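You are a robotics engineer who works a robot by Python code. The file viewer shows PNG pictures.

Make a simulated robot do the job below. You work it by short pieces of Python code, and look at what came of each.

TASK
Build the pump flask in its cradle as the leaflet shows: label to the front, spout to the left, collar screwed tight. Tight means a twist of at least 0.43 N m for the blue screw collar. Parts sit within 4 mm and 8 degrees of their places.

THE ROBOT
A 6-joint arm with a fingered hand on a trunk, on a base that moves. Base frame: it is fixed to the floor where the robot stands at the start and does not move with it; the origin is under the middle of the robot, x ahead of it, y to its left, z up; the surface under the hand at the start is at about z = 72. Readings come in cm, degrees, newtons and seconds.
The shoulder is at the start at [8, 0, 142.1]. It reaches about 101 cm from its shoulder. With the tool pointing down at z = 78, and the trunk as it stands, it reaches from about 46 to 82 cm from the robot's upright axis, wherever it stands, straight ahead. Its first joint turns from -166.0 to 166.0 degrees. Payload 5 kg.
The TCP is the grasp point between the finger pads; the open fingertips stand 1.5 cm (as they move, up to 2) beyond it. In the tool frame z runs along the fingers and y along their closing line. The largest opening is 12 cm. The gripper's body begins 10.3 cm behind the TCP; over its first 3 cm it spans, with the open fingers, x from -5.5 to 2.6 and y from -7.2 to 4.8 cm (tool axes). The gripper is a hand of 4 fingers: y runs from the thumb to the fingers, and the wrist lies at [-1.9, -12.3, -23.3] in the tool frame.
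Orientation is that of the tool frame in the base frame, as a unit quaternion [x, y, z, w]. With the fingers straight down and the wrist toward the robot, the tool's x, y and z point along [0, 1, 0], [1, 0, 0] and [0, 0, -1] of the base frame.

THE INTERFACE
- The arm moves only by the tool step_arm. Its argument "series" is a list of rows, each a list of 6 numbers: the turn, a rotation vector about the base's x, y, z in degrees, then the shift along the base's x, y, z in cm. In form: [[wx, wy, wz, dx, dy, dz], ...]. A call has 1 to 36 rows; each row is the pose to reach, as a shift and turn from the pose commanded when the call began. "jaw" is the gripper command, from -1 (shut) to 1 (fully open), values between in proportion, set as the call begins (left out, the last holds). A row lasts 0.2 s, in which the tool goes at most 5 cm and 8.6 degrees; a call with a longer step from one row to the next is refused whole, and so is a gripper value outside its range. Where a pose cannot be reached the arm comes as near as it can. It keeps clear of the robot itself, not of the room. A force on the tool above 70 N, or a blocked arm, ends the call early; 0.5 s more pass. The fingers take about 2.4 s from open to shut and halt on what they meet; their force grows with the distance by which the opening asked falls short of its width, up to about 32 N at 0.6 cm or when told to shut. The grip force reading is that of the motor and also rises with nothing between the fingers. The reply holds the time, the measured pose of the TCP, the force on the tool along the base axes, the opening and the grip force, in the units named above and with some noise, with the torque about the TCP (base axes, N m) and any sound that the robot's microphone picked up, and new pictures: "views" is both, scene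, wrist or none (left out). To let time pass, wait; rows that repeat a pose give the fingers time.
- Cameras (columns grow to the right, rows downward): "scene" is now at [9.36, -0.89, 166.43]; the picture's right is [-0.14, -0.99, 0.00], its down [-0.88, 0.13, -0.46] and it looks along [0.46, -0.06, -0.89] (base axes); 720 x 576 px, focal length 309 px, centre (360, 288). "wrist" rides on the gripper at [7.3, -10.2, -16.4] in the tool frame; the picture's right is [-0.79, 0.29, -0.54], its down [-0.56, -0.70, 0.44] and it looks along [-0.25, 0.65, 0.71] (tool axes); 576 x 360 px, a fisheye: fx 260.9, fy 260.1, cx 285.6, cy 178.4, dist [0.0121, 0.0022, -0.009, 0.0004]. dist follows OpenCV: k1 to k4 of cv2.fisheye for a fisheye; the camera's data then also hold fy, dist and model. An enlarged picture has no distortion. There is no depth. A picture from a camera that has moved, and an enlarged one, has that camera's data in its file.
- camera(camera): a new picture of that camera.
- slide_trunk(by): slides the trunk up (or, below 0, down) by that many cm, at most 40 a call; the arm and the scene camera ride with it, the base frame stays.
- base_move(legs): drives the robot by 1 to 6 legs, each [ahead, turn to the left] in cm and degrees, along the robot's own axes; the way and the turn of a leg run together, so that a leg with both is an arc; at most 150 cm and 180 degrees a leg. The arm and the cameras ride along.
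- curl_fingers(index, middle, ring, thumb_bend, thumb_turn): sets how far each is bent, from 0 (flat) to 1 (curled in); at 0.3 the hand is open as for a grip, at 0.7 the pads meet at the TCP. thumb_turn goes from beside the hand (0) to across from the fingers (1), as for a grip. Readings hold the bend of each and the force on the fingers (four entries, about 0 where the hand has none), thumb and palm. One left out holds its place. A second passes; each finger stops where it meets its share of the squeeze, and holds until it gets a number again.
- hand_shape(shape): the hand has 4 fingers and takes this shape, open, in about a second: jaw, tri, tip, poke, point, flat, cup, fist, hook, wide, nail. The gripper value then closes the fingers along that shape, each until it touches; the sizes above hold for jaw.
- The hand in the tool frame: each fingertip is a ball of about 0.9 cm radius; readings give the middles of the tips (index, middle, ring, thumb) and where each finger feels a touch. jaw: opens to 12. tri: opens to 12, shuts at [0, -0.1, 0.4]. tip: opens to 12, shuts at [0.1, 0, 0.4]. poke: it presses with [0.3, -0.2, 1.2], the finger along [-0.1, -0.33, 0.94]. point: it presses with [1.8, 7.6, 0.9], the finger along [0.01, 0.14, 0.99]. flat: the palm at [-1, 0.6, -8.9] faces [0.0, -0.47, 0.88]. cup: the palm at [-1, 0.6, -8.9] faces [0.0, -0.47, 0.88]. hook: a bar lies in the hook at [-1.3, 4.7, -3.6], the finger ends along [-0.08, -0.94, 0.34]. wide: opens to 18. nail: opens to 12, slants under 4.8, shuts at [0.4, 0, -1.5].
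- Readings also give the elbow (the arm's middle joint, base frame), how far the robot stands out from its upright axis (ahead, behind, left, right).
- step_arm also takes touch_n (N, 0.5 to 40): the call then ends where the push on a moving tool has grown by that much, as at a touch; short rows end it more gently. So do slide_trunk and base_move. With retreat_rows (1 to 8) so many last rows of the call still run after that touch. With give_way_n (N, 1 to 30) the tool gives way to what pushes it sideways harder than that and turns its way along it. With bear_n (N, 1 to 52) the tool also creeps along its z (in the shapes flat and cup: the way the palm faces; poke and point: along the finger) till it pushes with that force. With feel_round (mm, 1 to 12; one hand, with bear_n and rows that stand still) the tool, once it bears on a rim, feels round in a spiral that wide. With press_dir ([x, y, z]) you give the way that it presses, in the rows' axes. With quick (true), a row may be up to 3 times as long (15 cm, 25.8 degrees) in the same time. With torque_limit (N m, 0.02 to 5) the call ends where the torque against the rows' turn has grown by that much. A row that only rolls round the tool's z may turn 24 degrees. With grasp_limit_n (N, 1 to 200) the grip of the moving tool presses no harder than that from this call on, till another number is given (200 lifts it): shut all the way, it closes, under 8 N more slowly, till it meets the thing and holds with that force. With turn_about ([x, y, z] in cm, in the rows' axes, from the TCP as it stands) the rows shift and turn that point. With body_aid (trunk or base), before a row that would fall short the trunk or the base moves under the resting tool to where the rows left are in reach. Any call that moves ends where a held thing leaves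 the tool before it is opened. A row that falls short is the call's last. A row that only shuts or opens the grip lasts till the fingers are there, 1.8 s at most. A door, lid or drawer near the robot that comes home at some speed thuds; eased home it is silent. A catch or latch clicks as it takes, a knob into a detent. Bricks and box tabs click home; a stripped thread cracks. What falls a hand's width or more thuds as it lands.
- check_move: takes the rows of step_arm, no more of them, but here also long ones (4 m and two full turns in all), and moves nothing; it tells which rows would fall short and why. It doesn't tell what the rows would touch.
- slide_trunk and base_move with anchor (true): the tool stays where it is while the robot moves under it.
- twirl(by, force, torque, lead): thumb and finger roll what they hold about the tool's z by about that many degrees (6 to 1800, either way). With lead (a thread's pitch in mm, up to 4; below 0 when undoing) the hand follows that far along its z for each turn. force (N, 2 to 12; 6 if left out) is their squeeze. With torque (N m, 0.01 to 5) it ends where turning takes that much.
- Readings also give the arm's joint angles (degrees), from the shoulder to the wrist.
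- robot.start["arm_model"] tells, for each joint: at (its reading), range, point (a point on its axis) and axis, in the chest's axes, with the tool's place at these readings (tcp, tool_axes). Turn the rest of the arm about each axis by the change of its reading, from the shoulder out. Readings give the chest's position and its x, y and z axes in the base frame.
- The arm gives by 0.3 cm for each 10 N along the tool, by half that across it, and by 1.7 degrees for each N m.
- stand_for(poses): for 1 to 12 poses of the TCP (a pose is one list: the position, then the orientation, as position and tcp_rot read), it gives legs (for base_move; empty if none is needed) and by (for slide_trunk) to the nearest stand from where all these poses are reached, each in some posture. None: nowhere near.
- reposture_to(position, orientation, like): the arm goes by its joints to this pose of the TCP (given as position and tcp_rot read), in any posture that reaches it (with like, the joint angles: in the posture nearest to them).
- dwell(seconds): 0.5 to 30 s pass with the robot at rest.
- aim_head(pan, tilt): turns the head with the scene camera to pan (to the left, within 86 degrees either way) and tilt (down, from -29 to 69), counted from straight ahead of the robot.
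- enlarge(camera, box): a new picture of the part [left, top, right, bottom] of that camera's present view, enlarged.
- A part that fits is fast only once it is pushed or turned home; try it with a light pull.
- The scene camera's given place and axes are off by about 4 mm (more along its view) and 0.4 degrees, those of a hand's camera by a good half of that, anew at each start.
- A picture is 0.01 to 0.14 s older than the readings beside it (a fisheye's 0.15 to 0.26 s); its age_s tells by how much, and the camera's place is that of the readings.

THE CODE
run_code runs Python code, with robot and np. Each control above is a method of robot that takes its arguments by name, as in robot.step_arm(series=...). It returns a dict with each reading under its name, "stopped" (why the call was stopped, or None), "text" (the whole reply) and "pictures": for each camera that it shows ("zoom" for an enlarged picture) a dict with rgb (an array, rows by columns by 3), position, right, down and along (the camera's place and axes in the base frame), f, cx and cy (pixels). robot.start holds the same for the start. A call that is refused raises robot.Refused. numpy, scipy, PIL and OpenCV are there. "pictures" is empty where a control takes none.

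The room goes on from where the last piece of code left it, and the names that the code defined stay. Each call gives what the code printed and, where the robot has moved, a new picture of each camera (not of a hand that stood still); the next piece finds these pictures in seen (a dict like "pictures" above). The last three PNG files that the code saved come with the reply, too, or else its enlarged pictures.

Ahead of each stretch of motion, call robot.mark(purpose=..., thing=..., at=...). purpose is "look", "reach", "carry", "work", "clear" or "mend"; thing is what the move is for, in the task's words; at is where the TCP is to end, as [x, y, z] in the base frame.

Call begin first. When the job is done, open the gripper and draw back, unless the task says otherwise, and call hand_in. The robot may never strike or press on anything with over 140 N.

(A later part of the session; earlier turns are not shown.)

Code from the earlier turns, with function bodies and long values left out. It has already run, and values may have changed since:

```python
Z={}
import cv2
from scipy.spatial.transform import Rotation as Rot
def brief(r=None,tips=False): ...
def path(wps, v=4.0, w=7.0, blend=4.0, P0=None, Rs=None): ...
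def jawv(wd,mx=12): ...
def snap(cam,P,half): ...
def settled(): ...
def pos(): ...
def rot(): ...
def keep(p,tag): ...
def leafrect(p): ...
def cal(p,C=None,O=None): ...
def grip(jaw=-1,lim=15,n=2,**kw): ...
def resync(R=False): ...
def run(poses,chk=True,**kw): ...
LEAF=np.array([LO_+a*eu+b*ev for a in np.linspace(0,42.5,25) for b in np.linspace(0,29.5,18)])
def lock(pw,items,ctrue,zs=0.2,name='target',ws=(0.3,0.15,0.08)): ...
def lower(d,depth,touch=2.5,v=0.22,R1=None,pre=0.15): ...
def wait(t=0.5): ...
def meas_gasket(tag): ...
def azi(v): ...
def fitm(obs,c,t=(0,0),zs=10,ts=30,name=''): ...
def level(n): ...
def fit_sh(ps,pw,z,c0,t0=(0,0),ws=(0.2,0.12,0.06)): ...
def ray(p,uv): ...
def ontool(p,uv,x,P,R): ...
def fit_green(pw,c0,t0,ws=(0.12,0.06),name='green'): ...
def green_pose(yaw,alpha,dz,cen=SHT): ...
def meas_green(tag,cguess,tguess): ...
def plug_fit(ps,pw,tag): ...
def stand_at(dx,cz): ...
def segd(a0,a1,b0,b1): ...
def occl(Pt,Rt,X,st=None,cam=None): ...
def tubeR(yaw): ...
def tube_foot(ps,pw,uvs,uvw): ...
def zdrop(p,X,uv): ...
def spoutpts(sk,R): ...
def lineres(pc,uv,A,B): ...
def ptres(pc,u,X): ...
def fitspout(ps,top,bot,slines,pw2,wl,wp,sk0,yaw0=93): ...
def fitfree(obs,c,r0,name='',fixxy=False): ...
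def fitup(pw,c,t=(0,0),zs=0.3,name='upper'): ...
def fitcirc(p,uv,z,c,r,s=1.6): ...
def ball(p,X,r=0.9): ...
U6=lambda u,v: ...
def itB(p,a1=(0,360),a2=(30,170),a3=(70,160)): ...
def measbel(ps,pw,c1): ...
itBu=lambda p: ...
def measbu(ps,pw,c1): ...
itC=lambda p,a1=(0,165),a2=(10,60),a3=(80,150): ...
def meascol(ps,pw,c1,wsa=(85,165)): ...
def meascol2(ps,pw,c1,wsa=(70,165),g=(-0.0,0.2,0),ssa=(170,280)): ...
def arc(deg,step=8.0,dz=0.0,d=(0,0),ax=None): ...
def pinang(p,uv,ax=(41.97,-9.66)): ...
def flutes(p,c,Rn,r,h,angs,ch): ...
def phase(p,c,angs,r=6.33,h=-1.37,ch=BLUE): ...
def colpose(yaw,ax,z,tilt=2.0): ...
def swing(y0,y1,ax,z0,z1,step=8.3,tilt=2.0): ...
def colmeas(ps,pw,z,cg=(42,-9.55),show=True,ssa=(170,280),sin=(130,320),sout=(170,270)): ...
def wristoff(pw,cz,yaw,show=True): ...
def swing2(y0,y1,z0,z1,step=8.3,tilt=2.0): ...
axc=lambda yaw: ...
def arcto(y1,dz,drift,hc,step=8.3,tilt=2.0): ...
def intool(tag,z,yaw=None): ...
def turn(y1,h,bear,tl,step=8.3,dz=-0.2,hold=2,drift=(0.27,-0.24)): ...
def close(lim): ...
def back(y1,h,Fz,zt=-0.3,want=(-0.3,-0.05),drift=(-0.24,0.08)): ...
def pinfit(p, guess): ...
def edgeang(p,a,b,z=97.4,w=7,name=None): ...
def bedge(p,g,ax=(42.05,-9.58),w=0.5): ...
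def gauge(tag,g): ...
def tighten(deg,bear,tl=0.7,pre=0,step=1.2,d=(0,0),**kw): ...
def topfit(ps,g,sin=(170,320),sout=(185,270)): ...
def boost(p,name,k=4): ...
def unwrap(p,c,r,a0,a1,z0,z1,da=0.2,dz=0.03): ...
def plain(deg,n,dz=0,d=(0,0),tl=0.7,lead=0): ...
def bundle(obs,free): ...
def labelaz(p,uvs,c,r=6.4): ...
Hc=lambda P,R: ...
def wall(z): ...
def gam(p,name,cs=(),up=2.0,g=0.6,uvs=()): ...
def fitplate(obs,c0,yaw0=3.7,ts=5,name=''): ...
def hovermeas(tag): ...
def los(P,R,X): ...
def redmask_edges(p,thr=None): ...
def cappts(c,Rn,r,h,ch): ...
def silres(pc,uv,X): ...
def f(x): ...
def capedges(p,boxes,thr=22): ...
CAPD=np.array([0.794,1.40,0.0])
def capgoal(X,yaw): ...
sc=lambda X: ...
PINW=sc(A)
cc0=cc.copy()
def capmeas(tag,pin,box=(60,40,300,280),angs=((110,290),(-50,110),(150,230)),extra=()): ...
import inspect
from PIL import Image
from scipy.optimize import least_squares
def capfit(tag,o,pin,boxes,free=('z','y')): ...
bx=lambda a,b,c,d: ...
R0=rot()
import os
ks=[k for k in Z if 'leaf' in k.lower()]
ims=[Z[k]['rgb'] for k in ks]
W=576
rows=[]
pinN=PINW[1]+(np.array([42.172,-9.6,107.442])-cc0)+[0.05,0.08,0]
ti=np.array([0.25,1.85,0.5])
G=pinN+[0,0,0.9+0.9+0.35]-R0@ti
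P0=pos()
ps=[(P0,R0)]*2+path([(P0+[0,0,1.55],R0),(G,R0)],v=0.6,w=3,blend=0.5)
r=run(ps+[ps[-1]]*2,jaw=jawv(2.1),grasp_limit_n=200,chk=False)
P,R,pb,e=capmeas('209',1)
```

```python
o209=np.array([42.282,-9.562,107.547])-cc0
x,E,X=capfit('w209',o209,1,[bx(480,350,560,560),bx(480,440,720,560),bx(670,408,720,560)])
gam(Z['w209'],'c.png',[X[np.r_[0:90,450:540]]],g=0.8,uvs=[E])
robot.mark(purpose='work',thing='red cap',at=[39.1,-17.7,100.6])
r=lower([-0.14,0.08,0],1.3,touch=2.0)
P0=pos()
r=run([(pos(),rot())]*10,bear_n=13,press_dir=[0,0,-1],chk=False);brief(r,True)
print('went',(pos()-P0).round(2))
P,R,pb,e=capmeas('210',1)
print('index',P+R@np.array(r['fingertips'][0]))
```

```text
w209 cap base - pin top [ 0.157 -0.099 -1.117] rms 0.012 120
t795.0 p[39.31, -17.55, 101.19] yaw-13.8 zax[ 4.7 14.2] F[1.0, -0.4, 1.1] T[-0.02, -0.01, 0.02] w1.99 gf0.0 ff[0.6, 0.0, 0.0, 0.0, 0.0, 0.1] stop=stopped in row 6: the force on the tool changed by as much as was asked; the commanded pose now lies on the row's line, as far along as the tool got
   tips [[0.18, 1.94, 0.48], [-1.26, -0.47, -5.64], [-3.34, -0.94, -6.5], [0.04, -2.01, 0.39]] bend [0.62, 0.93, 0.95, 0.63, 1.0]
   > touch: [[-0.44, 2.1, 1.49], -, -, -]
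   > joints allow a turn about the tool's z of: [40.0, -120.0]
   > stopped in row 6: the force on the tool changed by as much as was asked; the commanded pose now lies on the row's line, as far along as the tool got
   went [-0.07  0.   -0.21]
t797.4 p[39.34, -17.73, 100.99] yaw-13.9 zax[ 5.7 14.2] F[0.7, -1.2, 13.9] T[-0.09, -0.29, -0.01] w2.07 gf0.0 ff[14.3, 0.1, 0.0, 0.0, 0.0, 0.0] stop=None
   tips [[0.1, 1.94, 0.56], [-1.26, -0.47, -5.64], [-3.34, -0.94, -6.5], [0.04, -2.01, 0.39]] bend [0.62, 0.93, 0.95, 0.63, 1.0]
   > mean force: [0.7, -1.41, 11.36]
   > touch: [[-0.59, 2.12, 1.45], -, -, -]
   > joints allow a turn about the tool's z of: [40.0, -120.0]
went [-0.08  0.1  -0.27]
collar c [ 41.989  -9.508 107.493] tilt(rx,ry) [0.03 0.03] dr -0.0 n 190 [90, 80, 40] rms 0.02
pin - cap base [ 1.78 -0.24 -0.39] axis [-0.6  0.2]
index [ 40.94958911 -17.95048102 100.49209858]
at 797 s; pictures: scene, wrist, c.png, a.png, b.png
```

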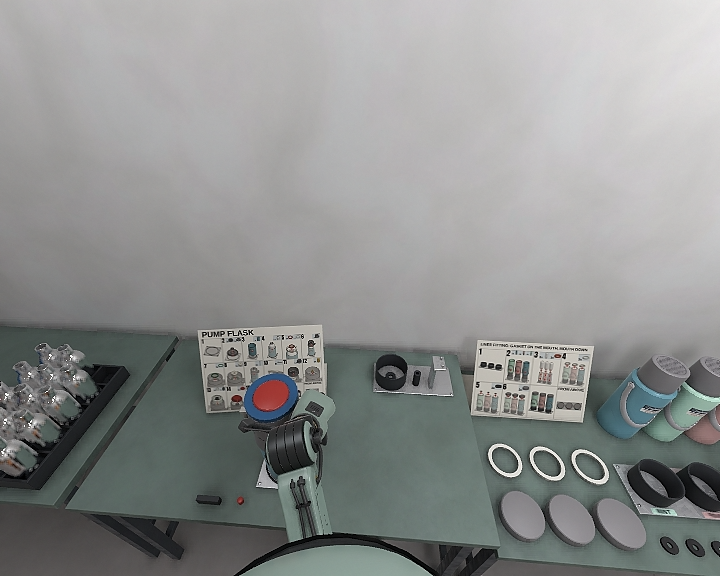

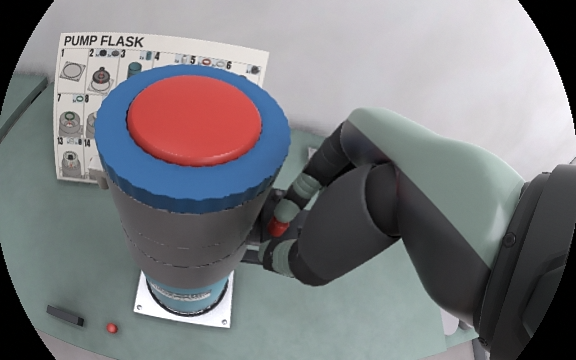

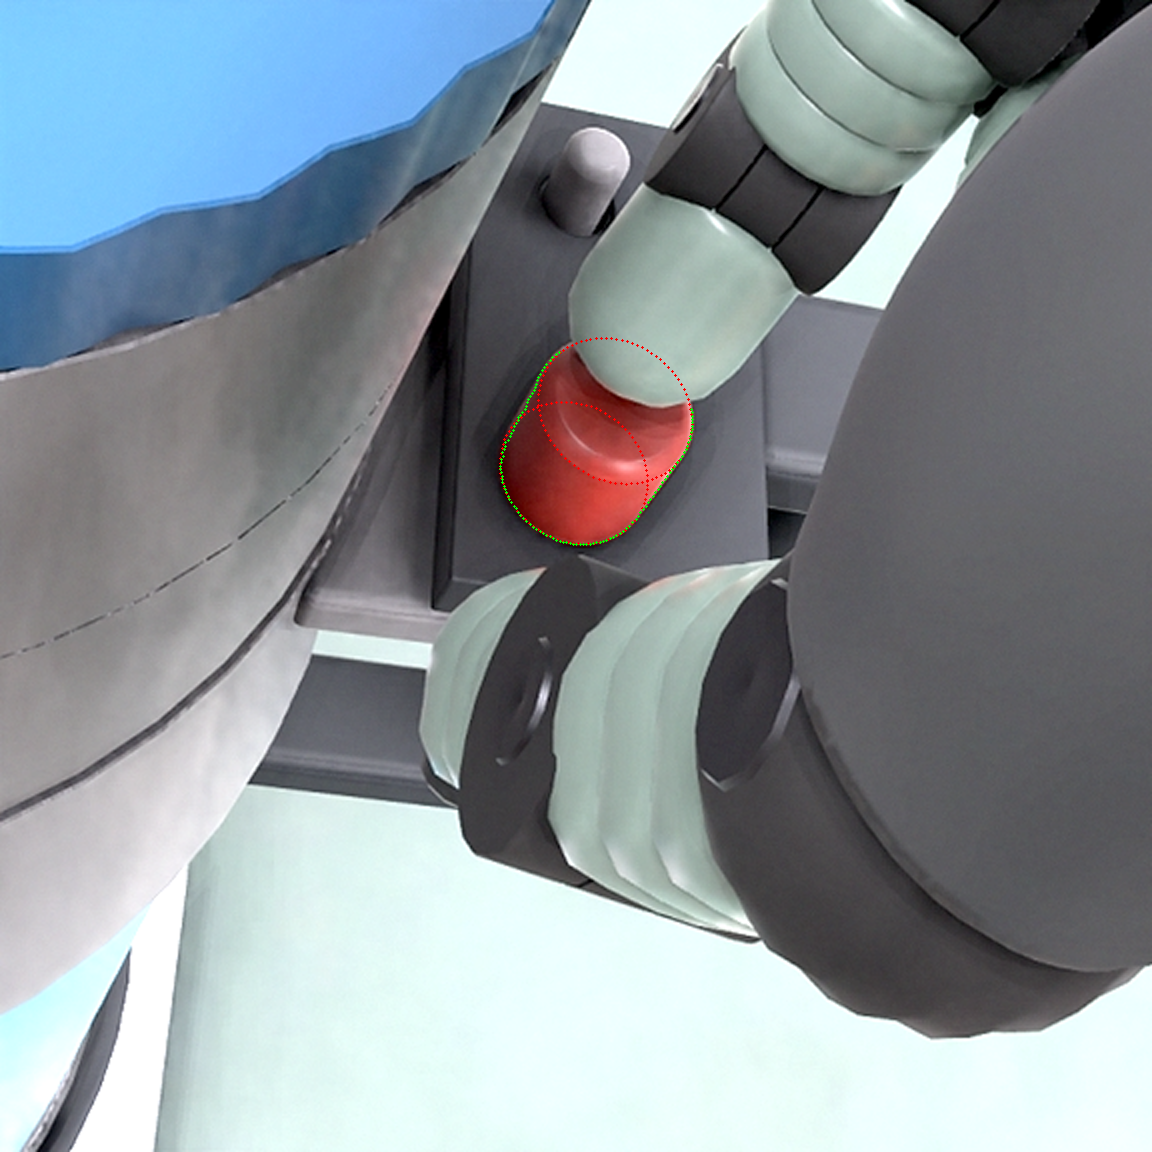

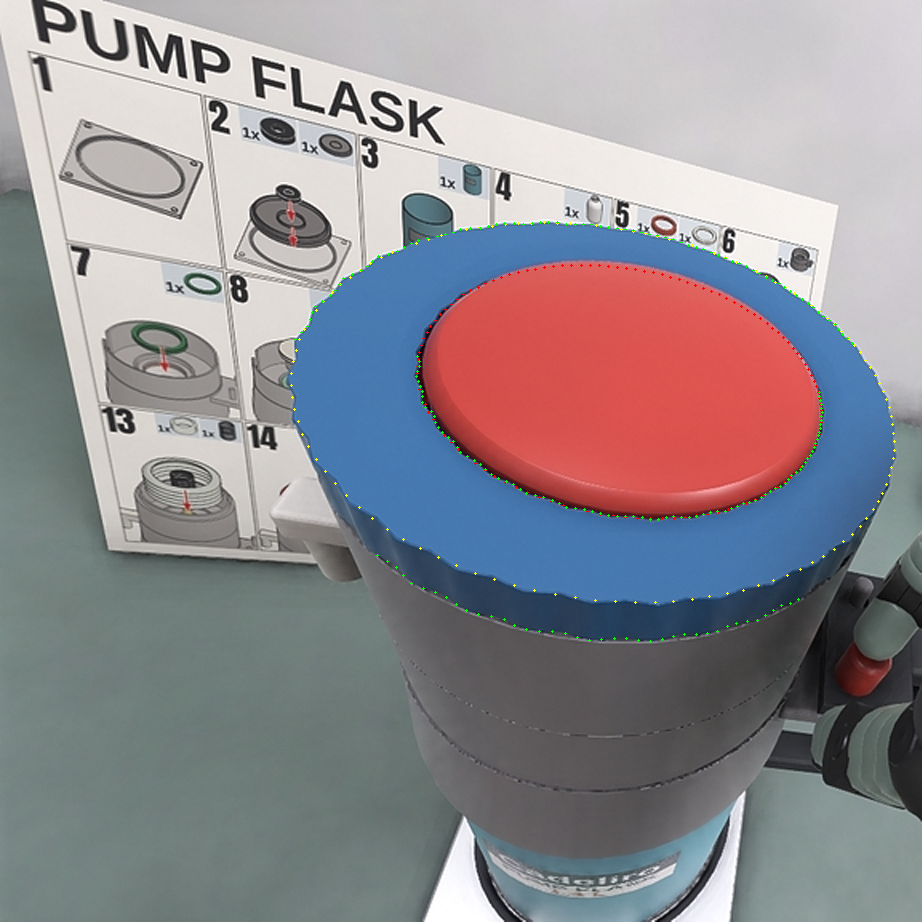

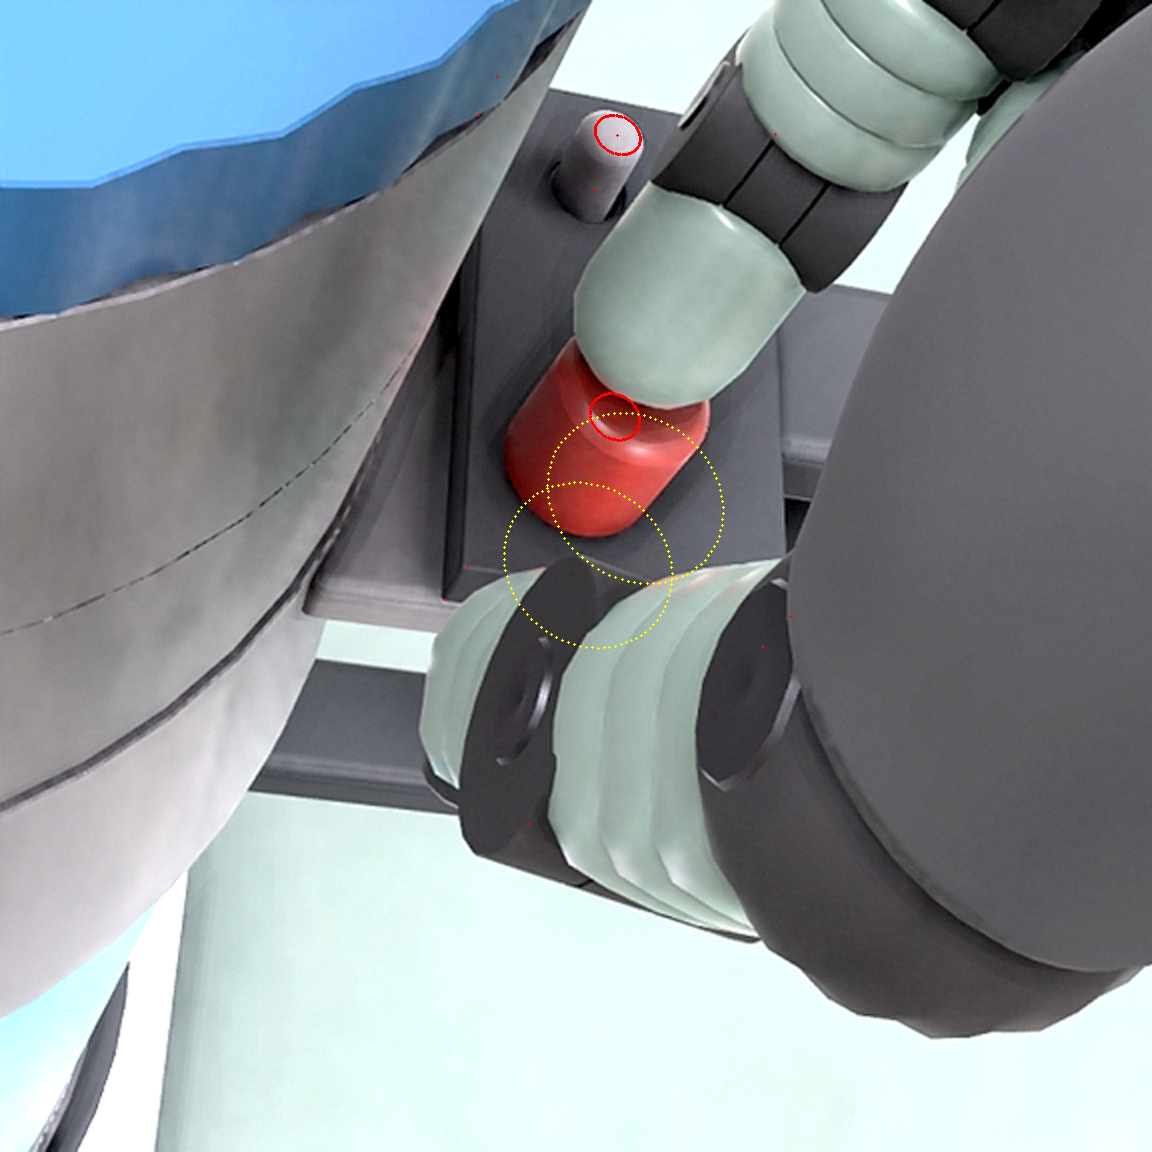

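```python
o210=np.array([41.989,-9.508,107.493])-cc0
def capfit2(p,o,pin,boxes,pr=0.05):
    pc=cal(p);E=capedges(p,boxes)
    def X(x):
        Rn=Rot.from_rotvec([x[3],x[4],0]).as_matrix();mid=PINW[pin]+o+x[:3]+[0,0,0.5]
        return cappts(mid-Rn@[0,0,0.5],Rn,*CAPD)
    s=least_squares(lambda x:np.r_[silres(pc,E,X(x))/0.03/np.sqrt(len(E)/10),x[0]/pr,x[1]/pr,x[3]/0.1,x[4]/0.1],[0,0,-0.8,0,0],loss='soft_l1')
    print('cap base - pin top',s.x[:3].round(3),'tilt',np.degrees(s.x[3:]).round(1),'rms',silres(pc,E,X(s.x)).std().round(3),len(E));return s.x,E,X(s.x)
x,E,X=capfit2(Z['w209'],o209,1,[bx(480,350,560,560),bx(480,440,720,560),bx(670,408,720,560)])
x,E,X=capfit2(Z['w210'],o210,1,[bx(480,345,572,560),bx(480,430,730,560),bx(690,408,730,560)])
gam(Z['w210'],'c.png',[X[np.r_[0:90,450:540]]],g=0.8,uvs=[E])
pz=snap('wrist',PINW[1]+o210+[0.5,0,0],2.8);keep(pz,'w210z');gam(pz,'b.png',g=0.7)
```

```text
cap base - pin top [ 0.003 -0.028 -0.822] tilt [-1.7 -1.6] rms 0.011 120
cap base - pin top [ 0.011 -0.    -1.009] tilt [ 1.8 -1. ] rms 0.013 119
at 797 s; pictures: c.png, b.png
```

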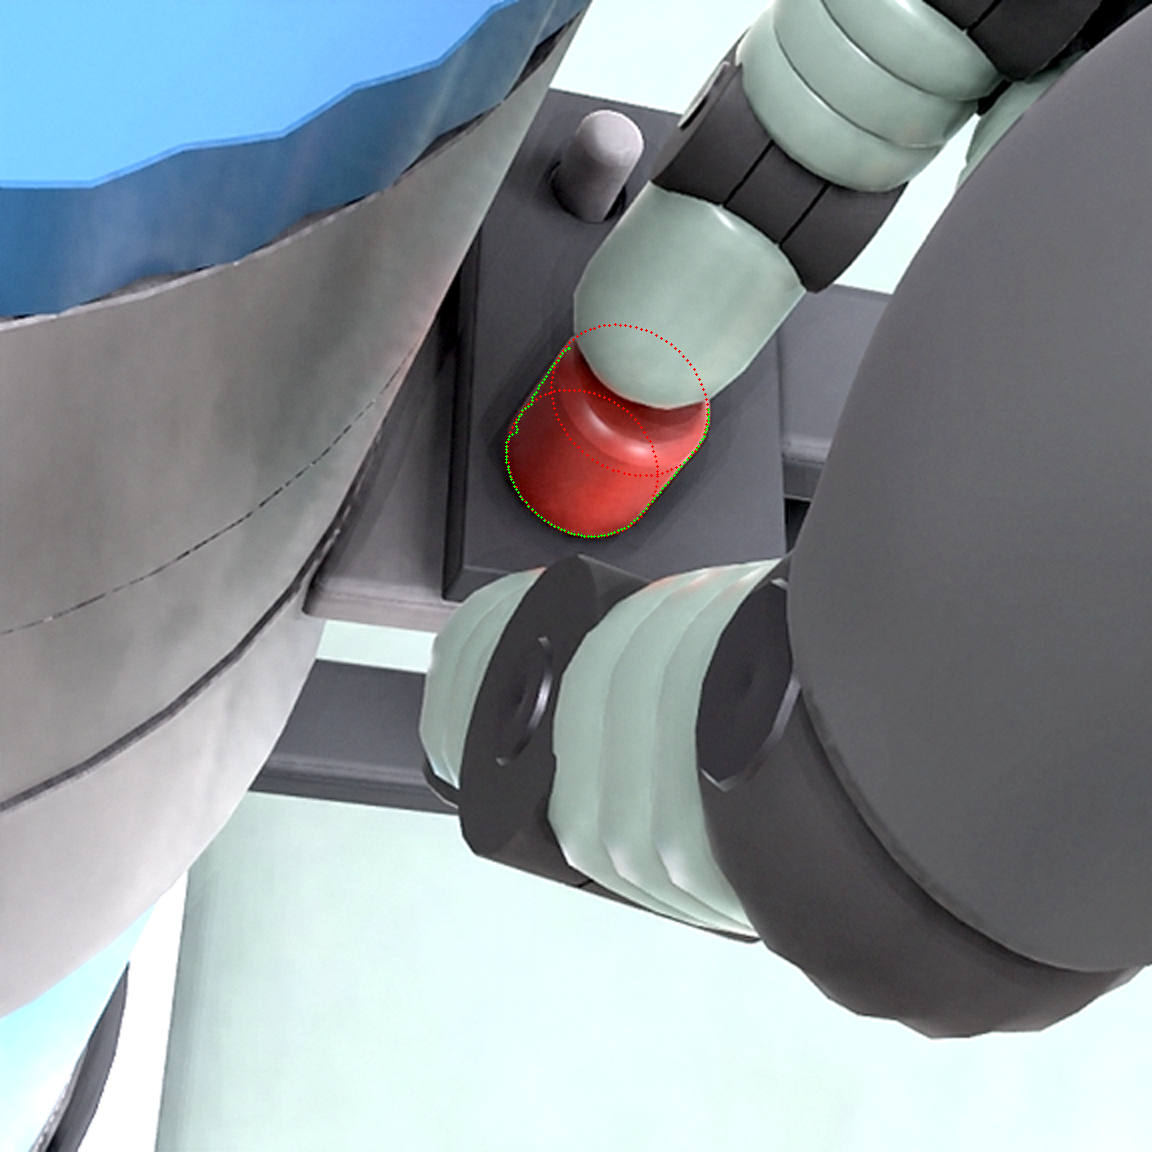

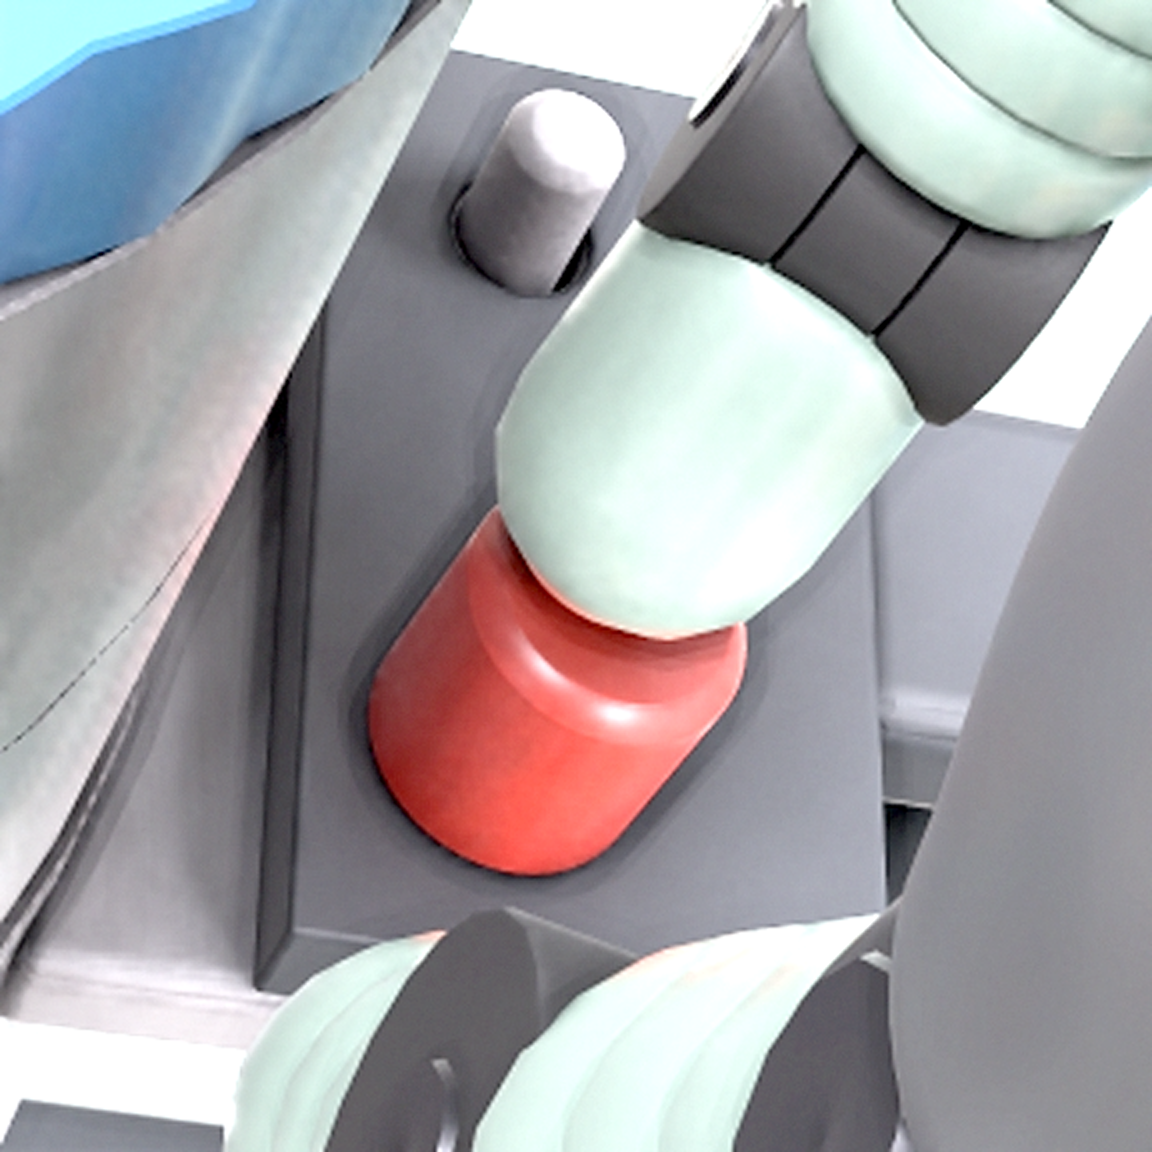

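```python
P0=pos()
r=run([(pos(),rot())]*8,bear_n=22,press_dir=[0,0,-1],chk=False);brief(r,True)
print('went',(pos()-P0).round(2))
P,R,pb,e=capmeas('211',1)
print('index',P+R@np.array(r['fingertips'][0]))
```

```text
t799.2 p[39.44, -17.73, 100.9] yaw-14.0 zax[ 6.3 14.2] F[-0.6, -1.5, 22.3] T[-0.17, -0.39, -0.04] w2.13 gf0.2 ff[22.4, 0.1, 0.1, 0.1, 0.0, 0.0] stop=None
   tips [[0.09, 1.84, 0.5], [-1.26, -0.47, -5.64], [-3.34, -0.94, -6.5], [0.04, -2.01, 0.39]] bend [0.63, 0.93, 0.95, 0.63, 1.0]
   > mean force: [0.42, -1.7, 20.62]
   > touch: [[-0.53, 1.92, 1.46], -, -, -]
   > joints allow a turn about the tool's z of: [40.0, -120.0]
   > heard: snap
went [ 0.22 -0.15  0.04]
collar c [ 42.225  -9.676 107.572] tilt(rx,ry) [0.03 0.02] dr -0.0 n 194 [90, 80, 40] rms 0.02
pin - cap base [ 1.78 -0.26 -0.35] axis [-1.3  0.3]
index [ 41.06776834 -18.09962318 100.60207259]
at 799 s; pictures: scene, wrist, a.png, b.png
```

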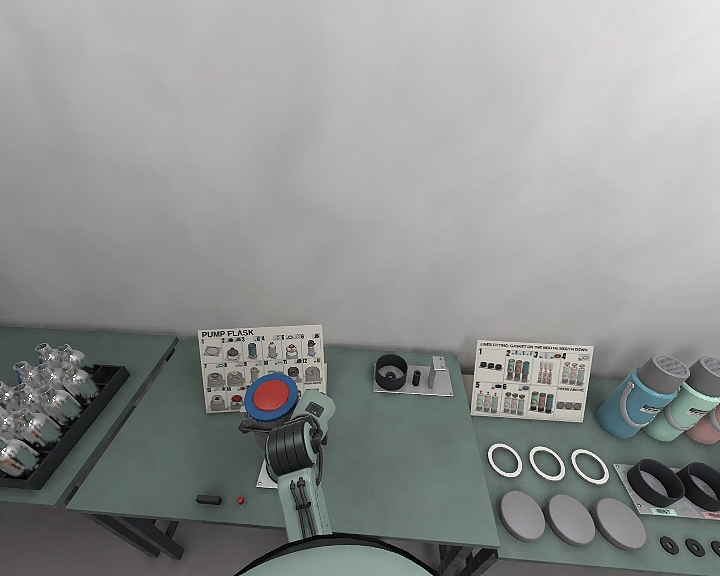

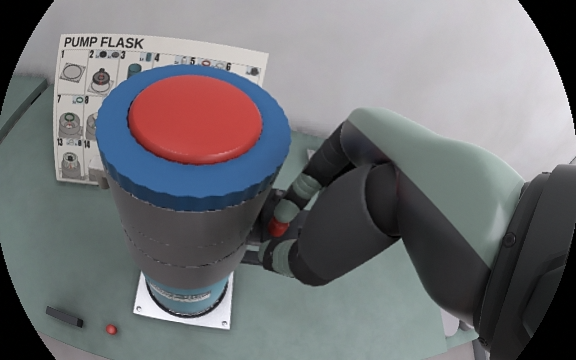

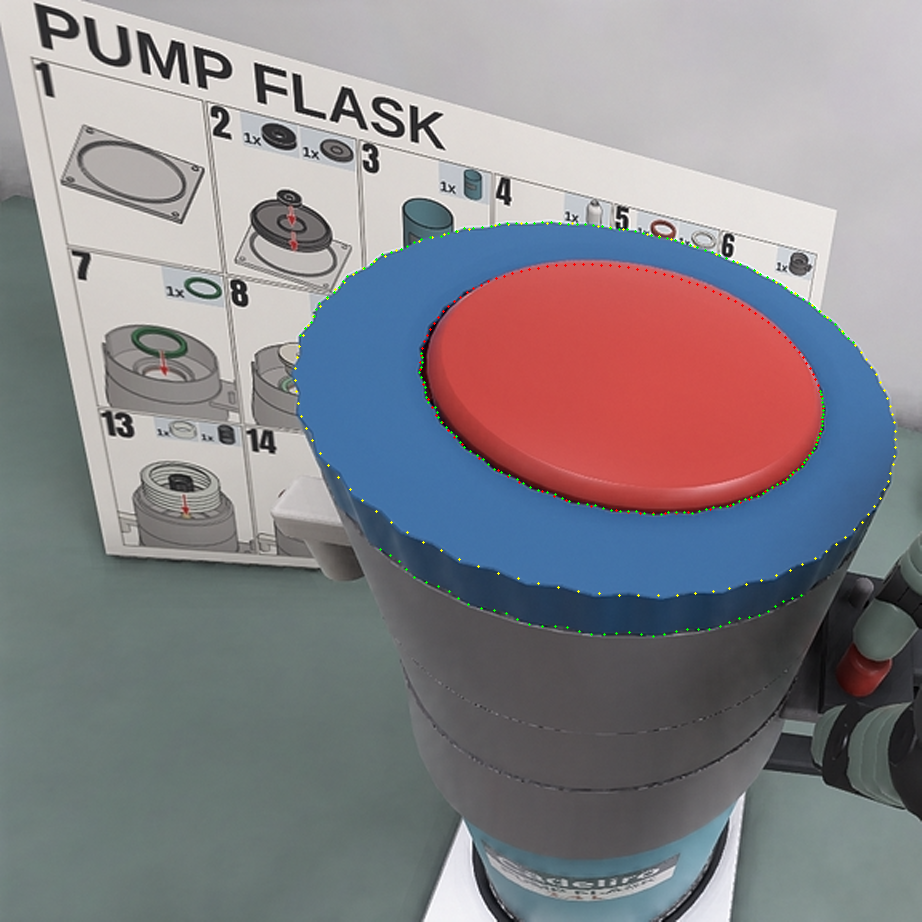

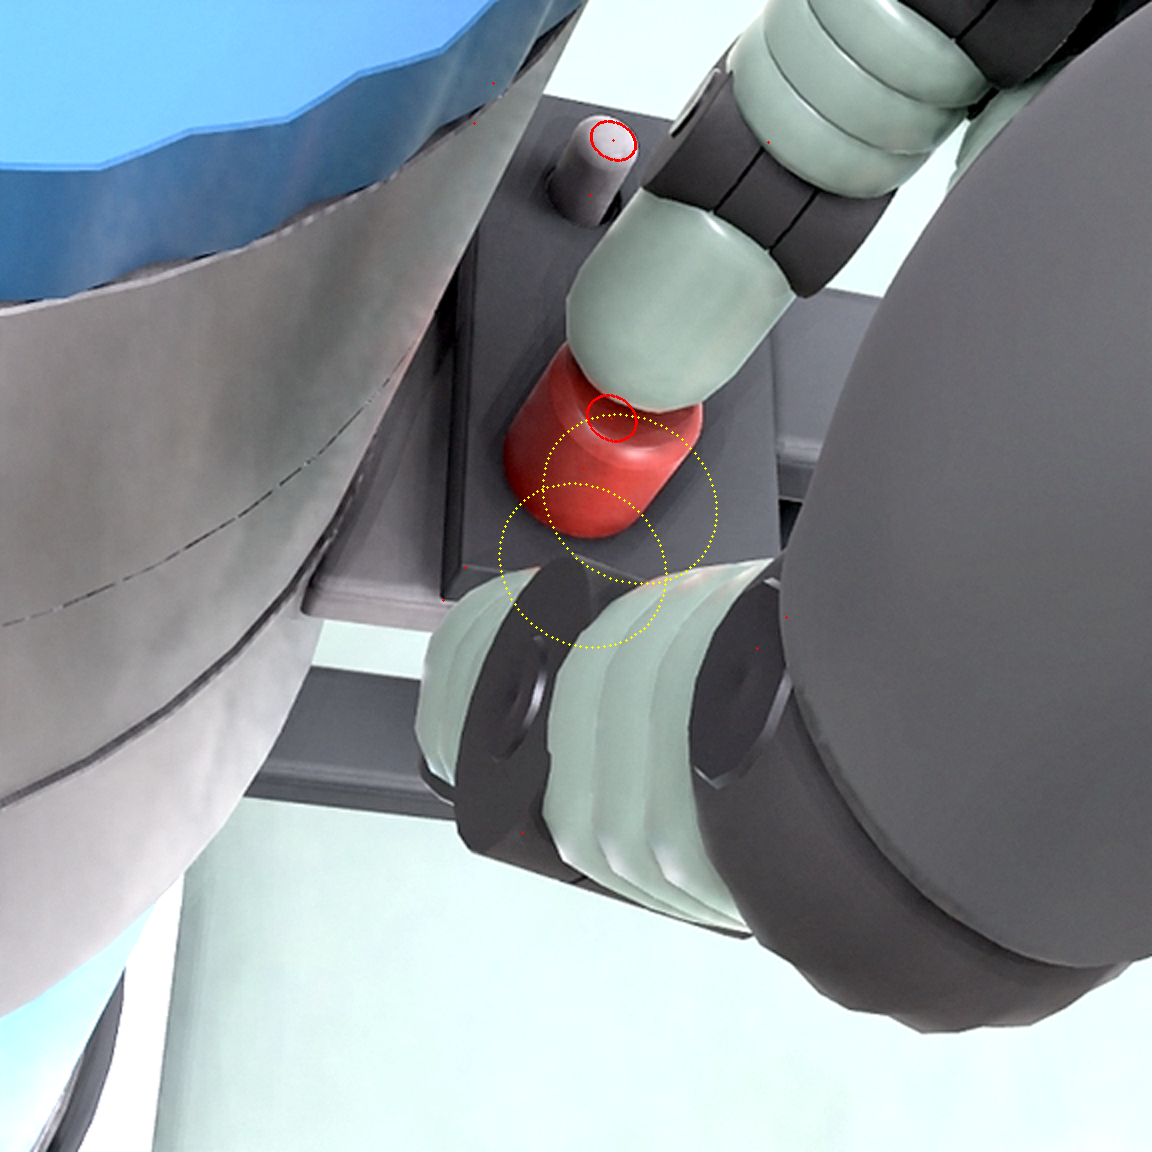

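```python
robot.mark(purpose='work',thing='red cap',at=[41.0,-17.85,99.75])
P0=pos();R1=rot()
ps=path([(P0+[0,0,1.75],R1)],v=0.6,w=3)
r=run(ps+[ps[-1]]*1,chk=False,jaw=jawv(2.4));brief(r,True)
resync(R=True)
P,R,pb,e=capmeas('212',1)
print('index',P+R@np.array(r['fingertips'][0]))
```

```text
t800.5 p[39.29, -17.49, 101.47] yaw-13.8 zax[ 4.9 14.2] F[0.5, 0.3, 0.3] T[0.03, 0.0, -0.01] w2.4 gf0.1 ff[0.0, 0.0, 0.0, 0.0, 0.0, 0.0] stop=None
   tips [[0.15, 2.16, 0.46], [-1.26, -0.47, -5.64], [-3.34, -0.94, -6.5], [0.03, -2.16, 0.36]] bend [0.6, 0.93, 0.95, 0.62, 1.0]
   > joints allow a turn about the tool's z of: [40.0, -120.0]
collar c [ 42.139  -9.396 107.577] tilt(rx,ry) [0.   0.05] dr -0.0 n 187 [90, 80, 40] rms 0.02
pin - cap base [ 1.92 -0.25 -0.78] axis [0.3 0.3]
index [ 41.20169931 -17.85652701 101.04996082]
at 801 s; pictures: scene, wrist, a.png, b.png
```

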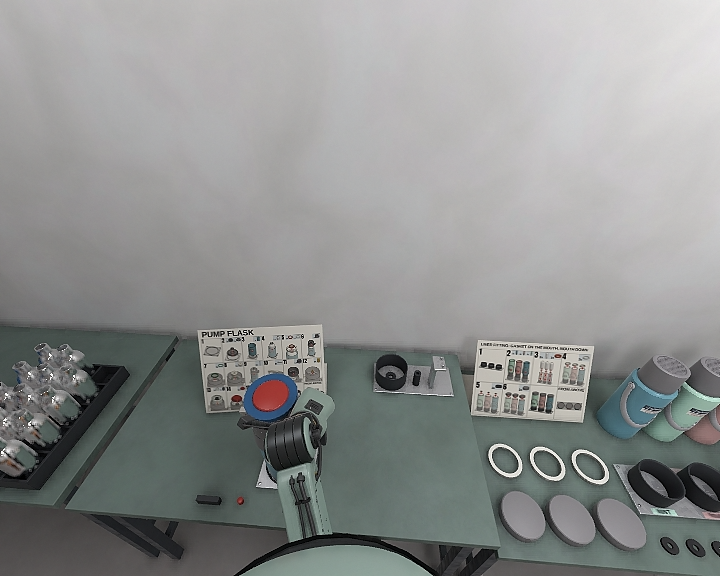

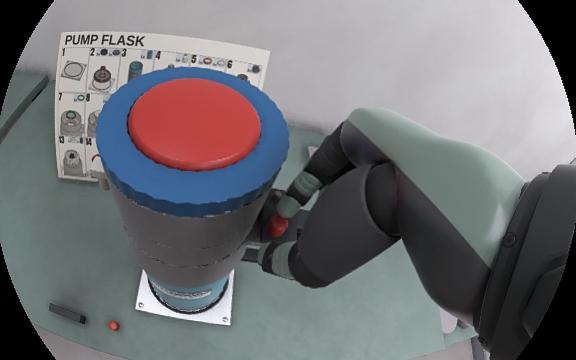

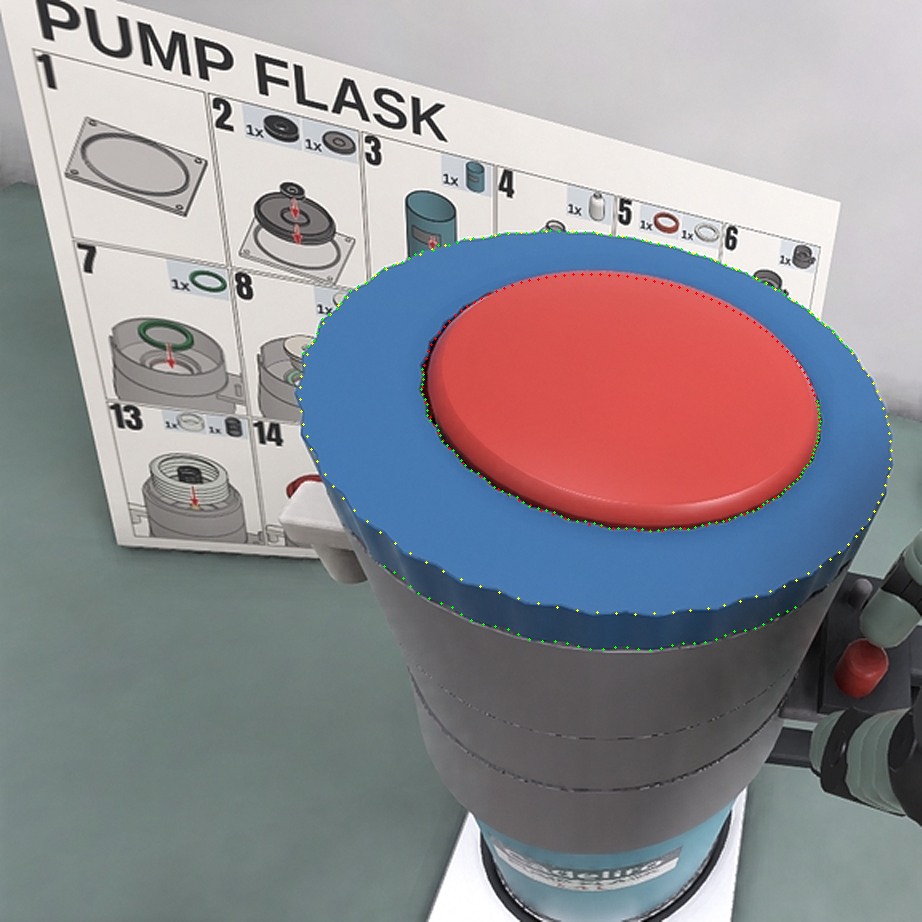

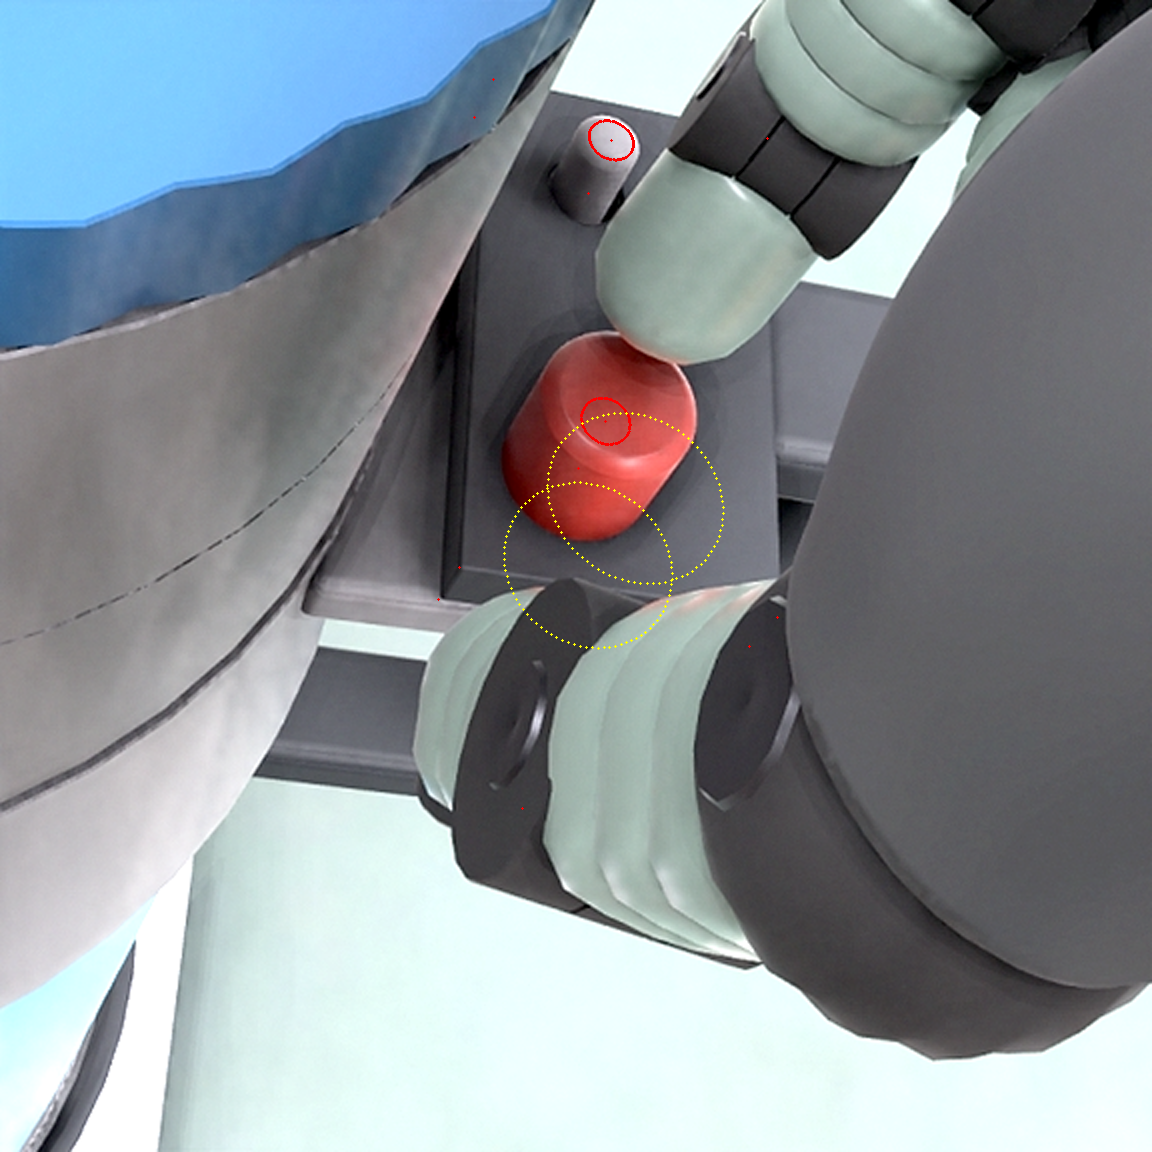

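```python
P0=pos()
d=np.array([1.92,-0.28,-1.6])
ps=path([(P0+[d[0],d[1],-0.25],R0),(P0+d,R0)],v=0.5,w=3,blend=0.5)
r=run(ps,chk=False,jaw=jawv(2.0));brief(r,True)
r=grip(-1,5,n=3)
r=wait(0.5)
P1=pos()
ps=[(P1+[0,0,0.1*k],R0) for k in (1,2,3)]
r=run(ps+[ps[-1]]*3,chk=False);brief(r,True)
P,R,pb,e=capmeas('213',1)
```

```text
t802.6 p[41.27, -17.85, 99.89] yaw-13.8 zax[ 5.5 14.8] F[0.7, 0.5, -0.6] T[-0.02, -0.03, 0.0] w1.72 gf0.0 ff[0.0, 0.1, 0.0, 0.0, 0.1, 0.1] stop=None
   tips [[0.12, 1.87, 0.49], [-1.19, -0.41, -5.49], [-3.34, -0.94, -6.5], [0.03, -2.05, 0.39]] bend [0.62, 0.93, 0.95, 0.64, 1.0]
   > joints allow a turn about the tool's z of: [40.0, -120.0]
t804.1 p[41.22, -17.83, 99.87] yaw-13.8 zax[ 5.5 14.8] F[-0.5, 1.6, 0.6] T[0.0, 0.01, -0.02] w0.91 gf4.9 ff[4.8, 0.0, 0.0, 0.0, 5.9, 0.1] stop=None
   tips [[0.25, 1.36, 0.54], [-1.15, -0.33, -6.57], [-3.31, -0.81, -7.44], [0.09, -1.55, 0.38]] bend [0.66, 0.99, 1.0, 0.67, 1.0]
   > mean force: [-0.78, 0.59, 0.39]
   > touch: [[-0.06, 0.76, 0.48], -, -, [-0.23, -0.95, 0.35]]
   > joints allow a turn about the tool's z of: [40.0, -120.0]
t804.6 p[41.23, -17.83, 99.87] yaw-13.8 zax[ 5.5 14.8] F[-1.1, 0.4, 0.7] T[0.02, 0.04, -0.01] w0.91 gf4.8 ff[4.8, 0.1, 0.1, 0.0, 5.9, 0.0] stop=None
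   > mean force: [-0.52, 0.94, -0.2]
   > touch: [[-0.03, 0.75, 0.5], -, -, [-0.18, -0.87, 0.37]]
t806.3 p[41.32, -17.87, 100.1] yaw-13.8 zax[ 5.6 14.8] F[-0.7, 1.4, -0.4] T[0.06, 0.04, 0.01] w0.97 gf3.4 ff[2.4, 0.1, 0.0, 0.1, 3.4, 0.0] stop=None
   tips [[0.25, 1.36, 0.54], [-1.15, -0.37, -6.5], [-3.33, -0.74, -7.33], [0.07, -1.51, 0.4]] bend [0.66, 0.98, 1.0, 0.67, 1.0]
   > mean force: [-0.74, 1.36, -1.28]
   > touch: [[-0.1, 0.83, 0.72], -, -, [-0.11, -0.8, 0.61]]
   > joints allow a turn about the tool's z of: [40.0, -120.0]
collar c [ 42.197  -9.537 107.608] tilt(rx,ry) [0.01 0.04] dr -0.0 n 187 [90, 80, 40] rms 0.02
pin - cap base [ 0.05 -0.1   0.47] axis [-0.6 -0.3]
at 806 s; pictures: scene, wrist, a.png, b.png
```

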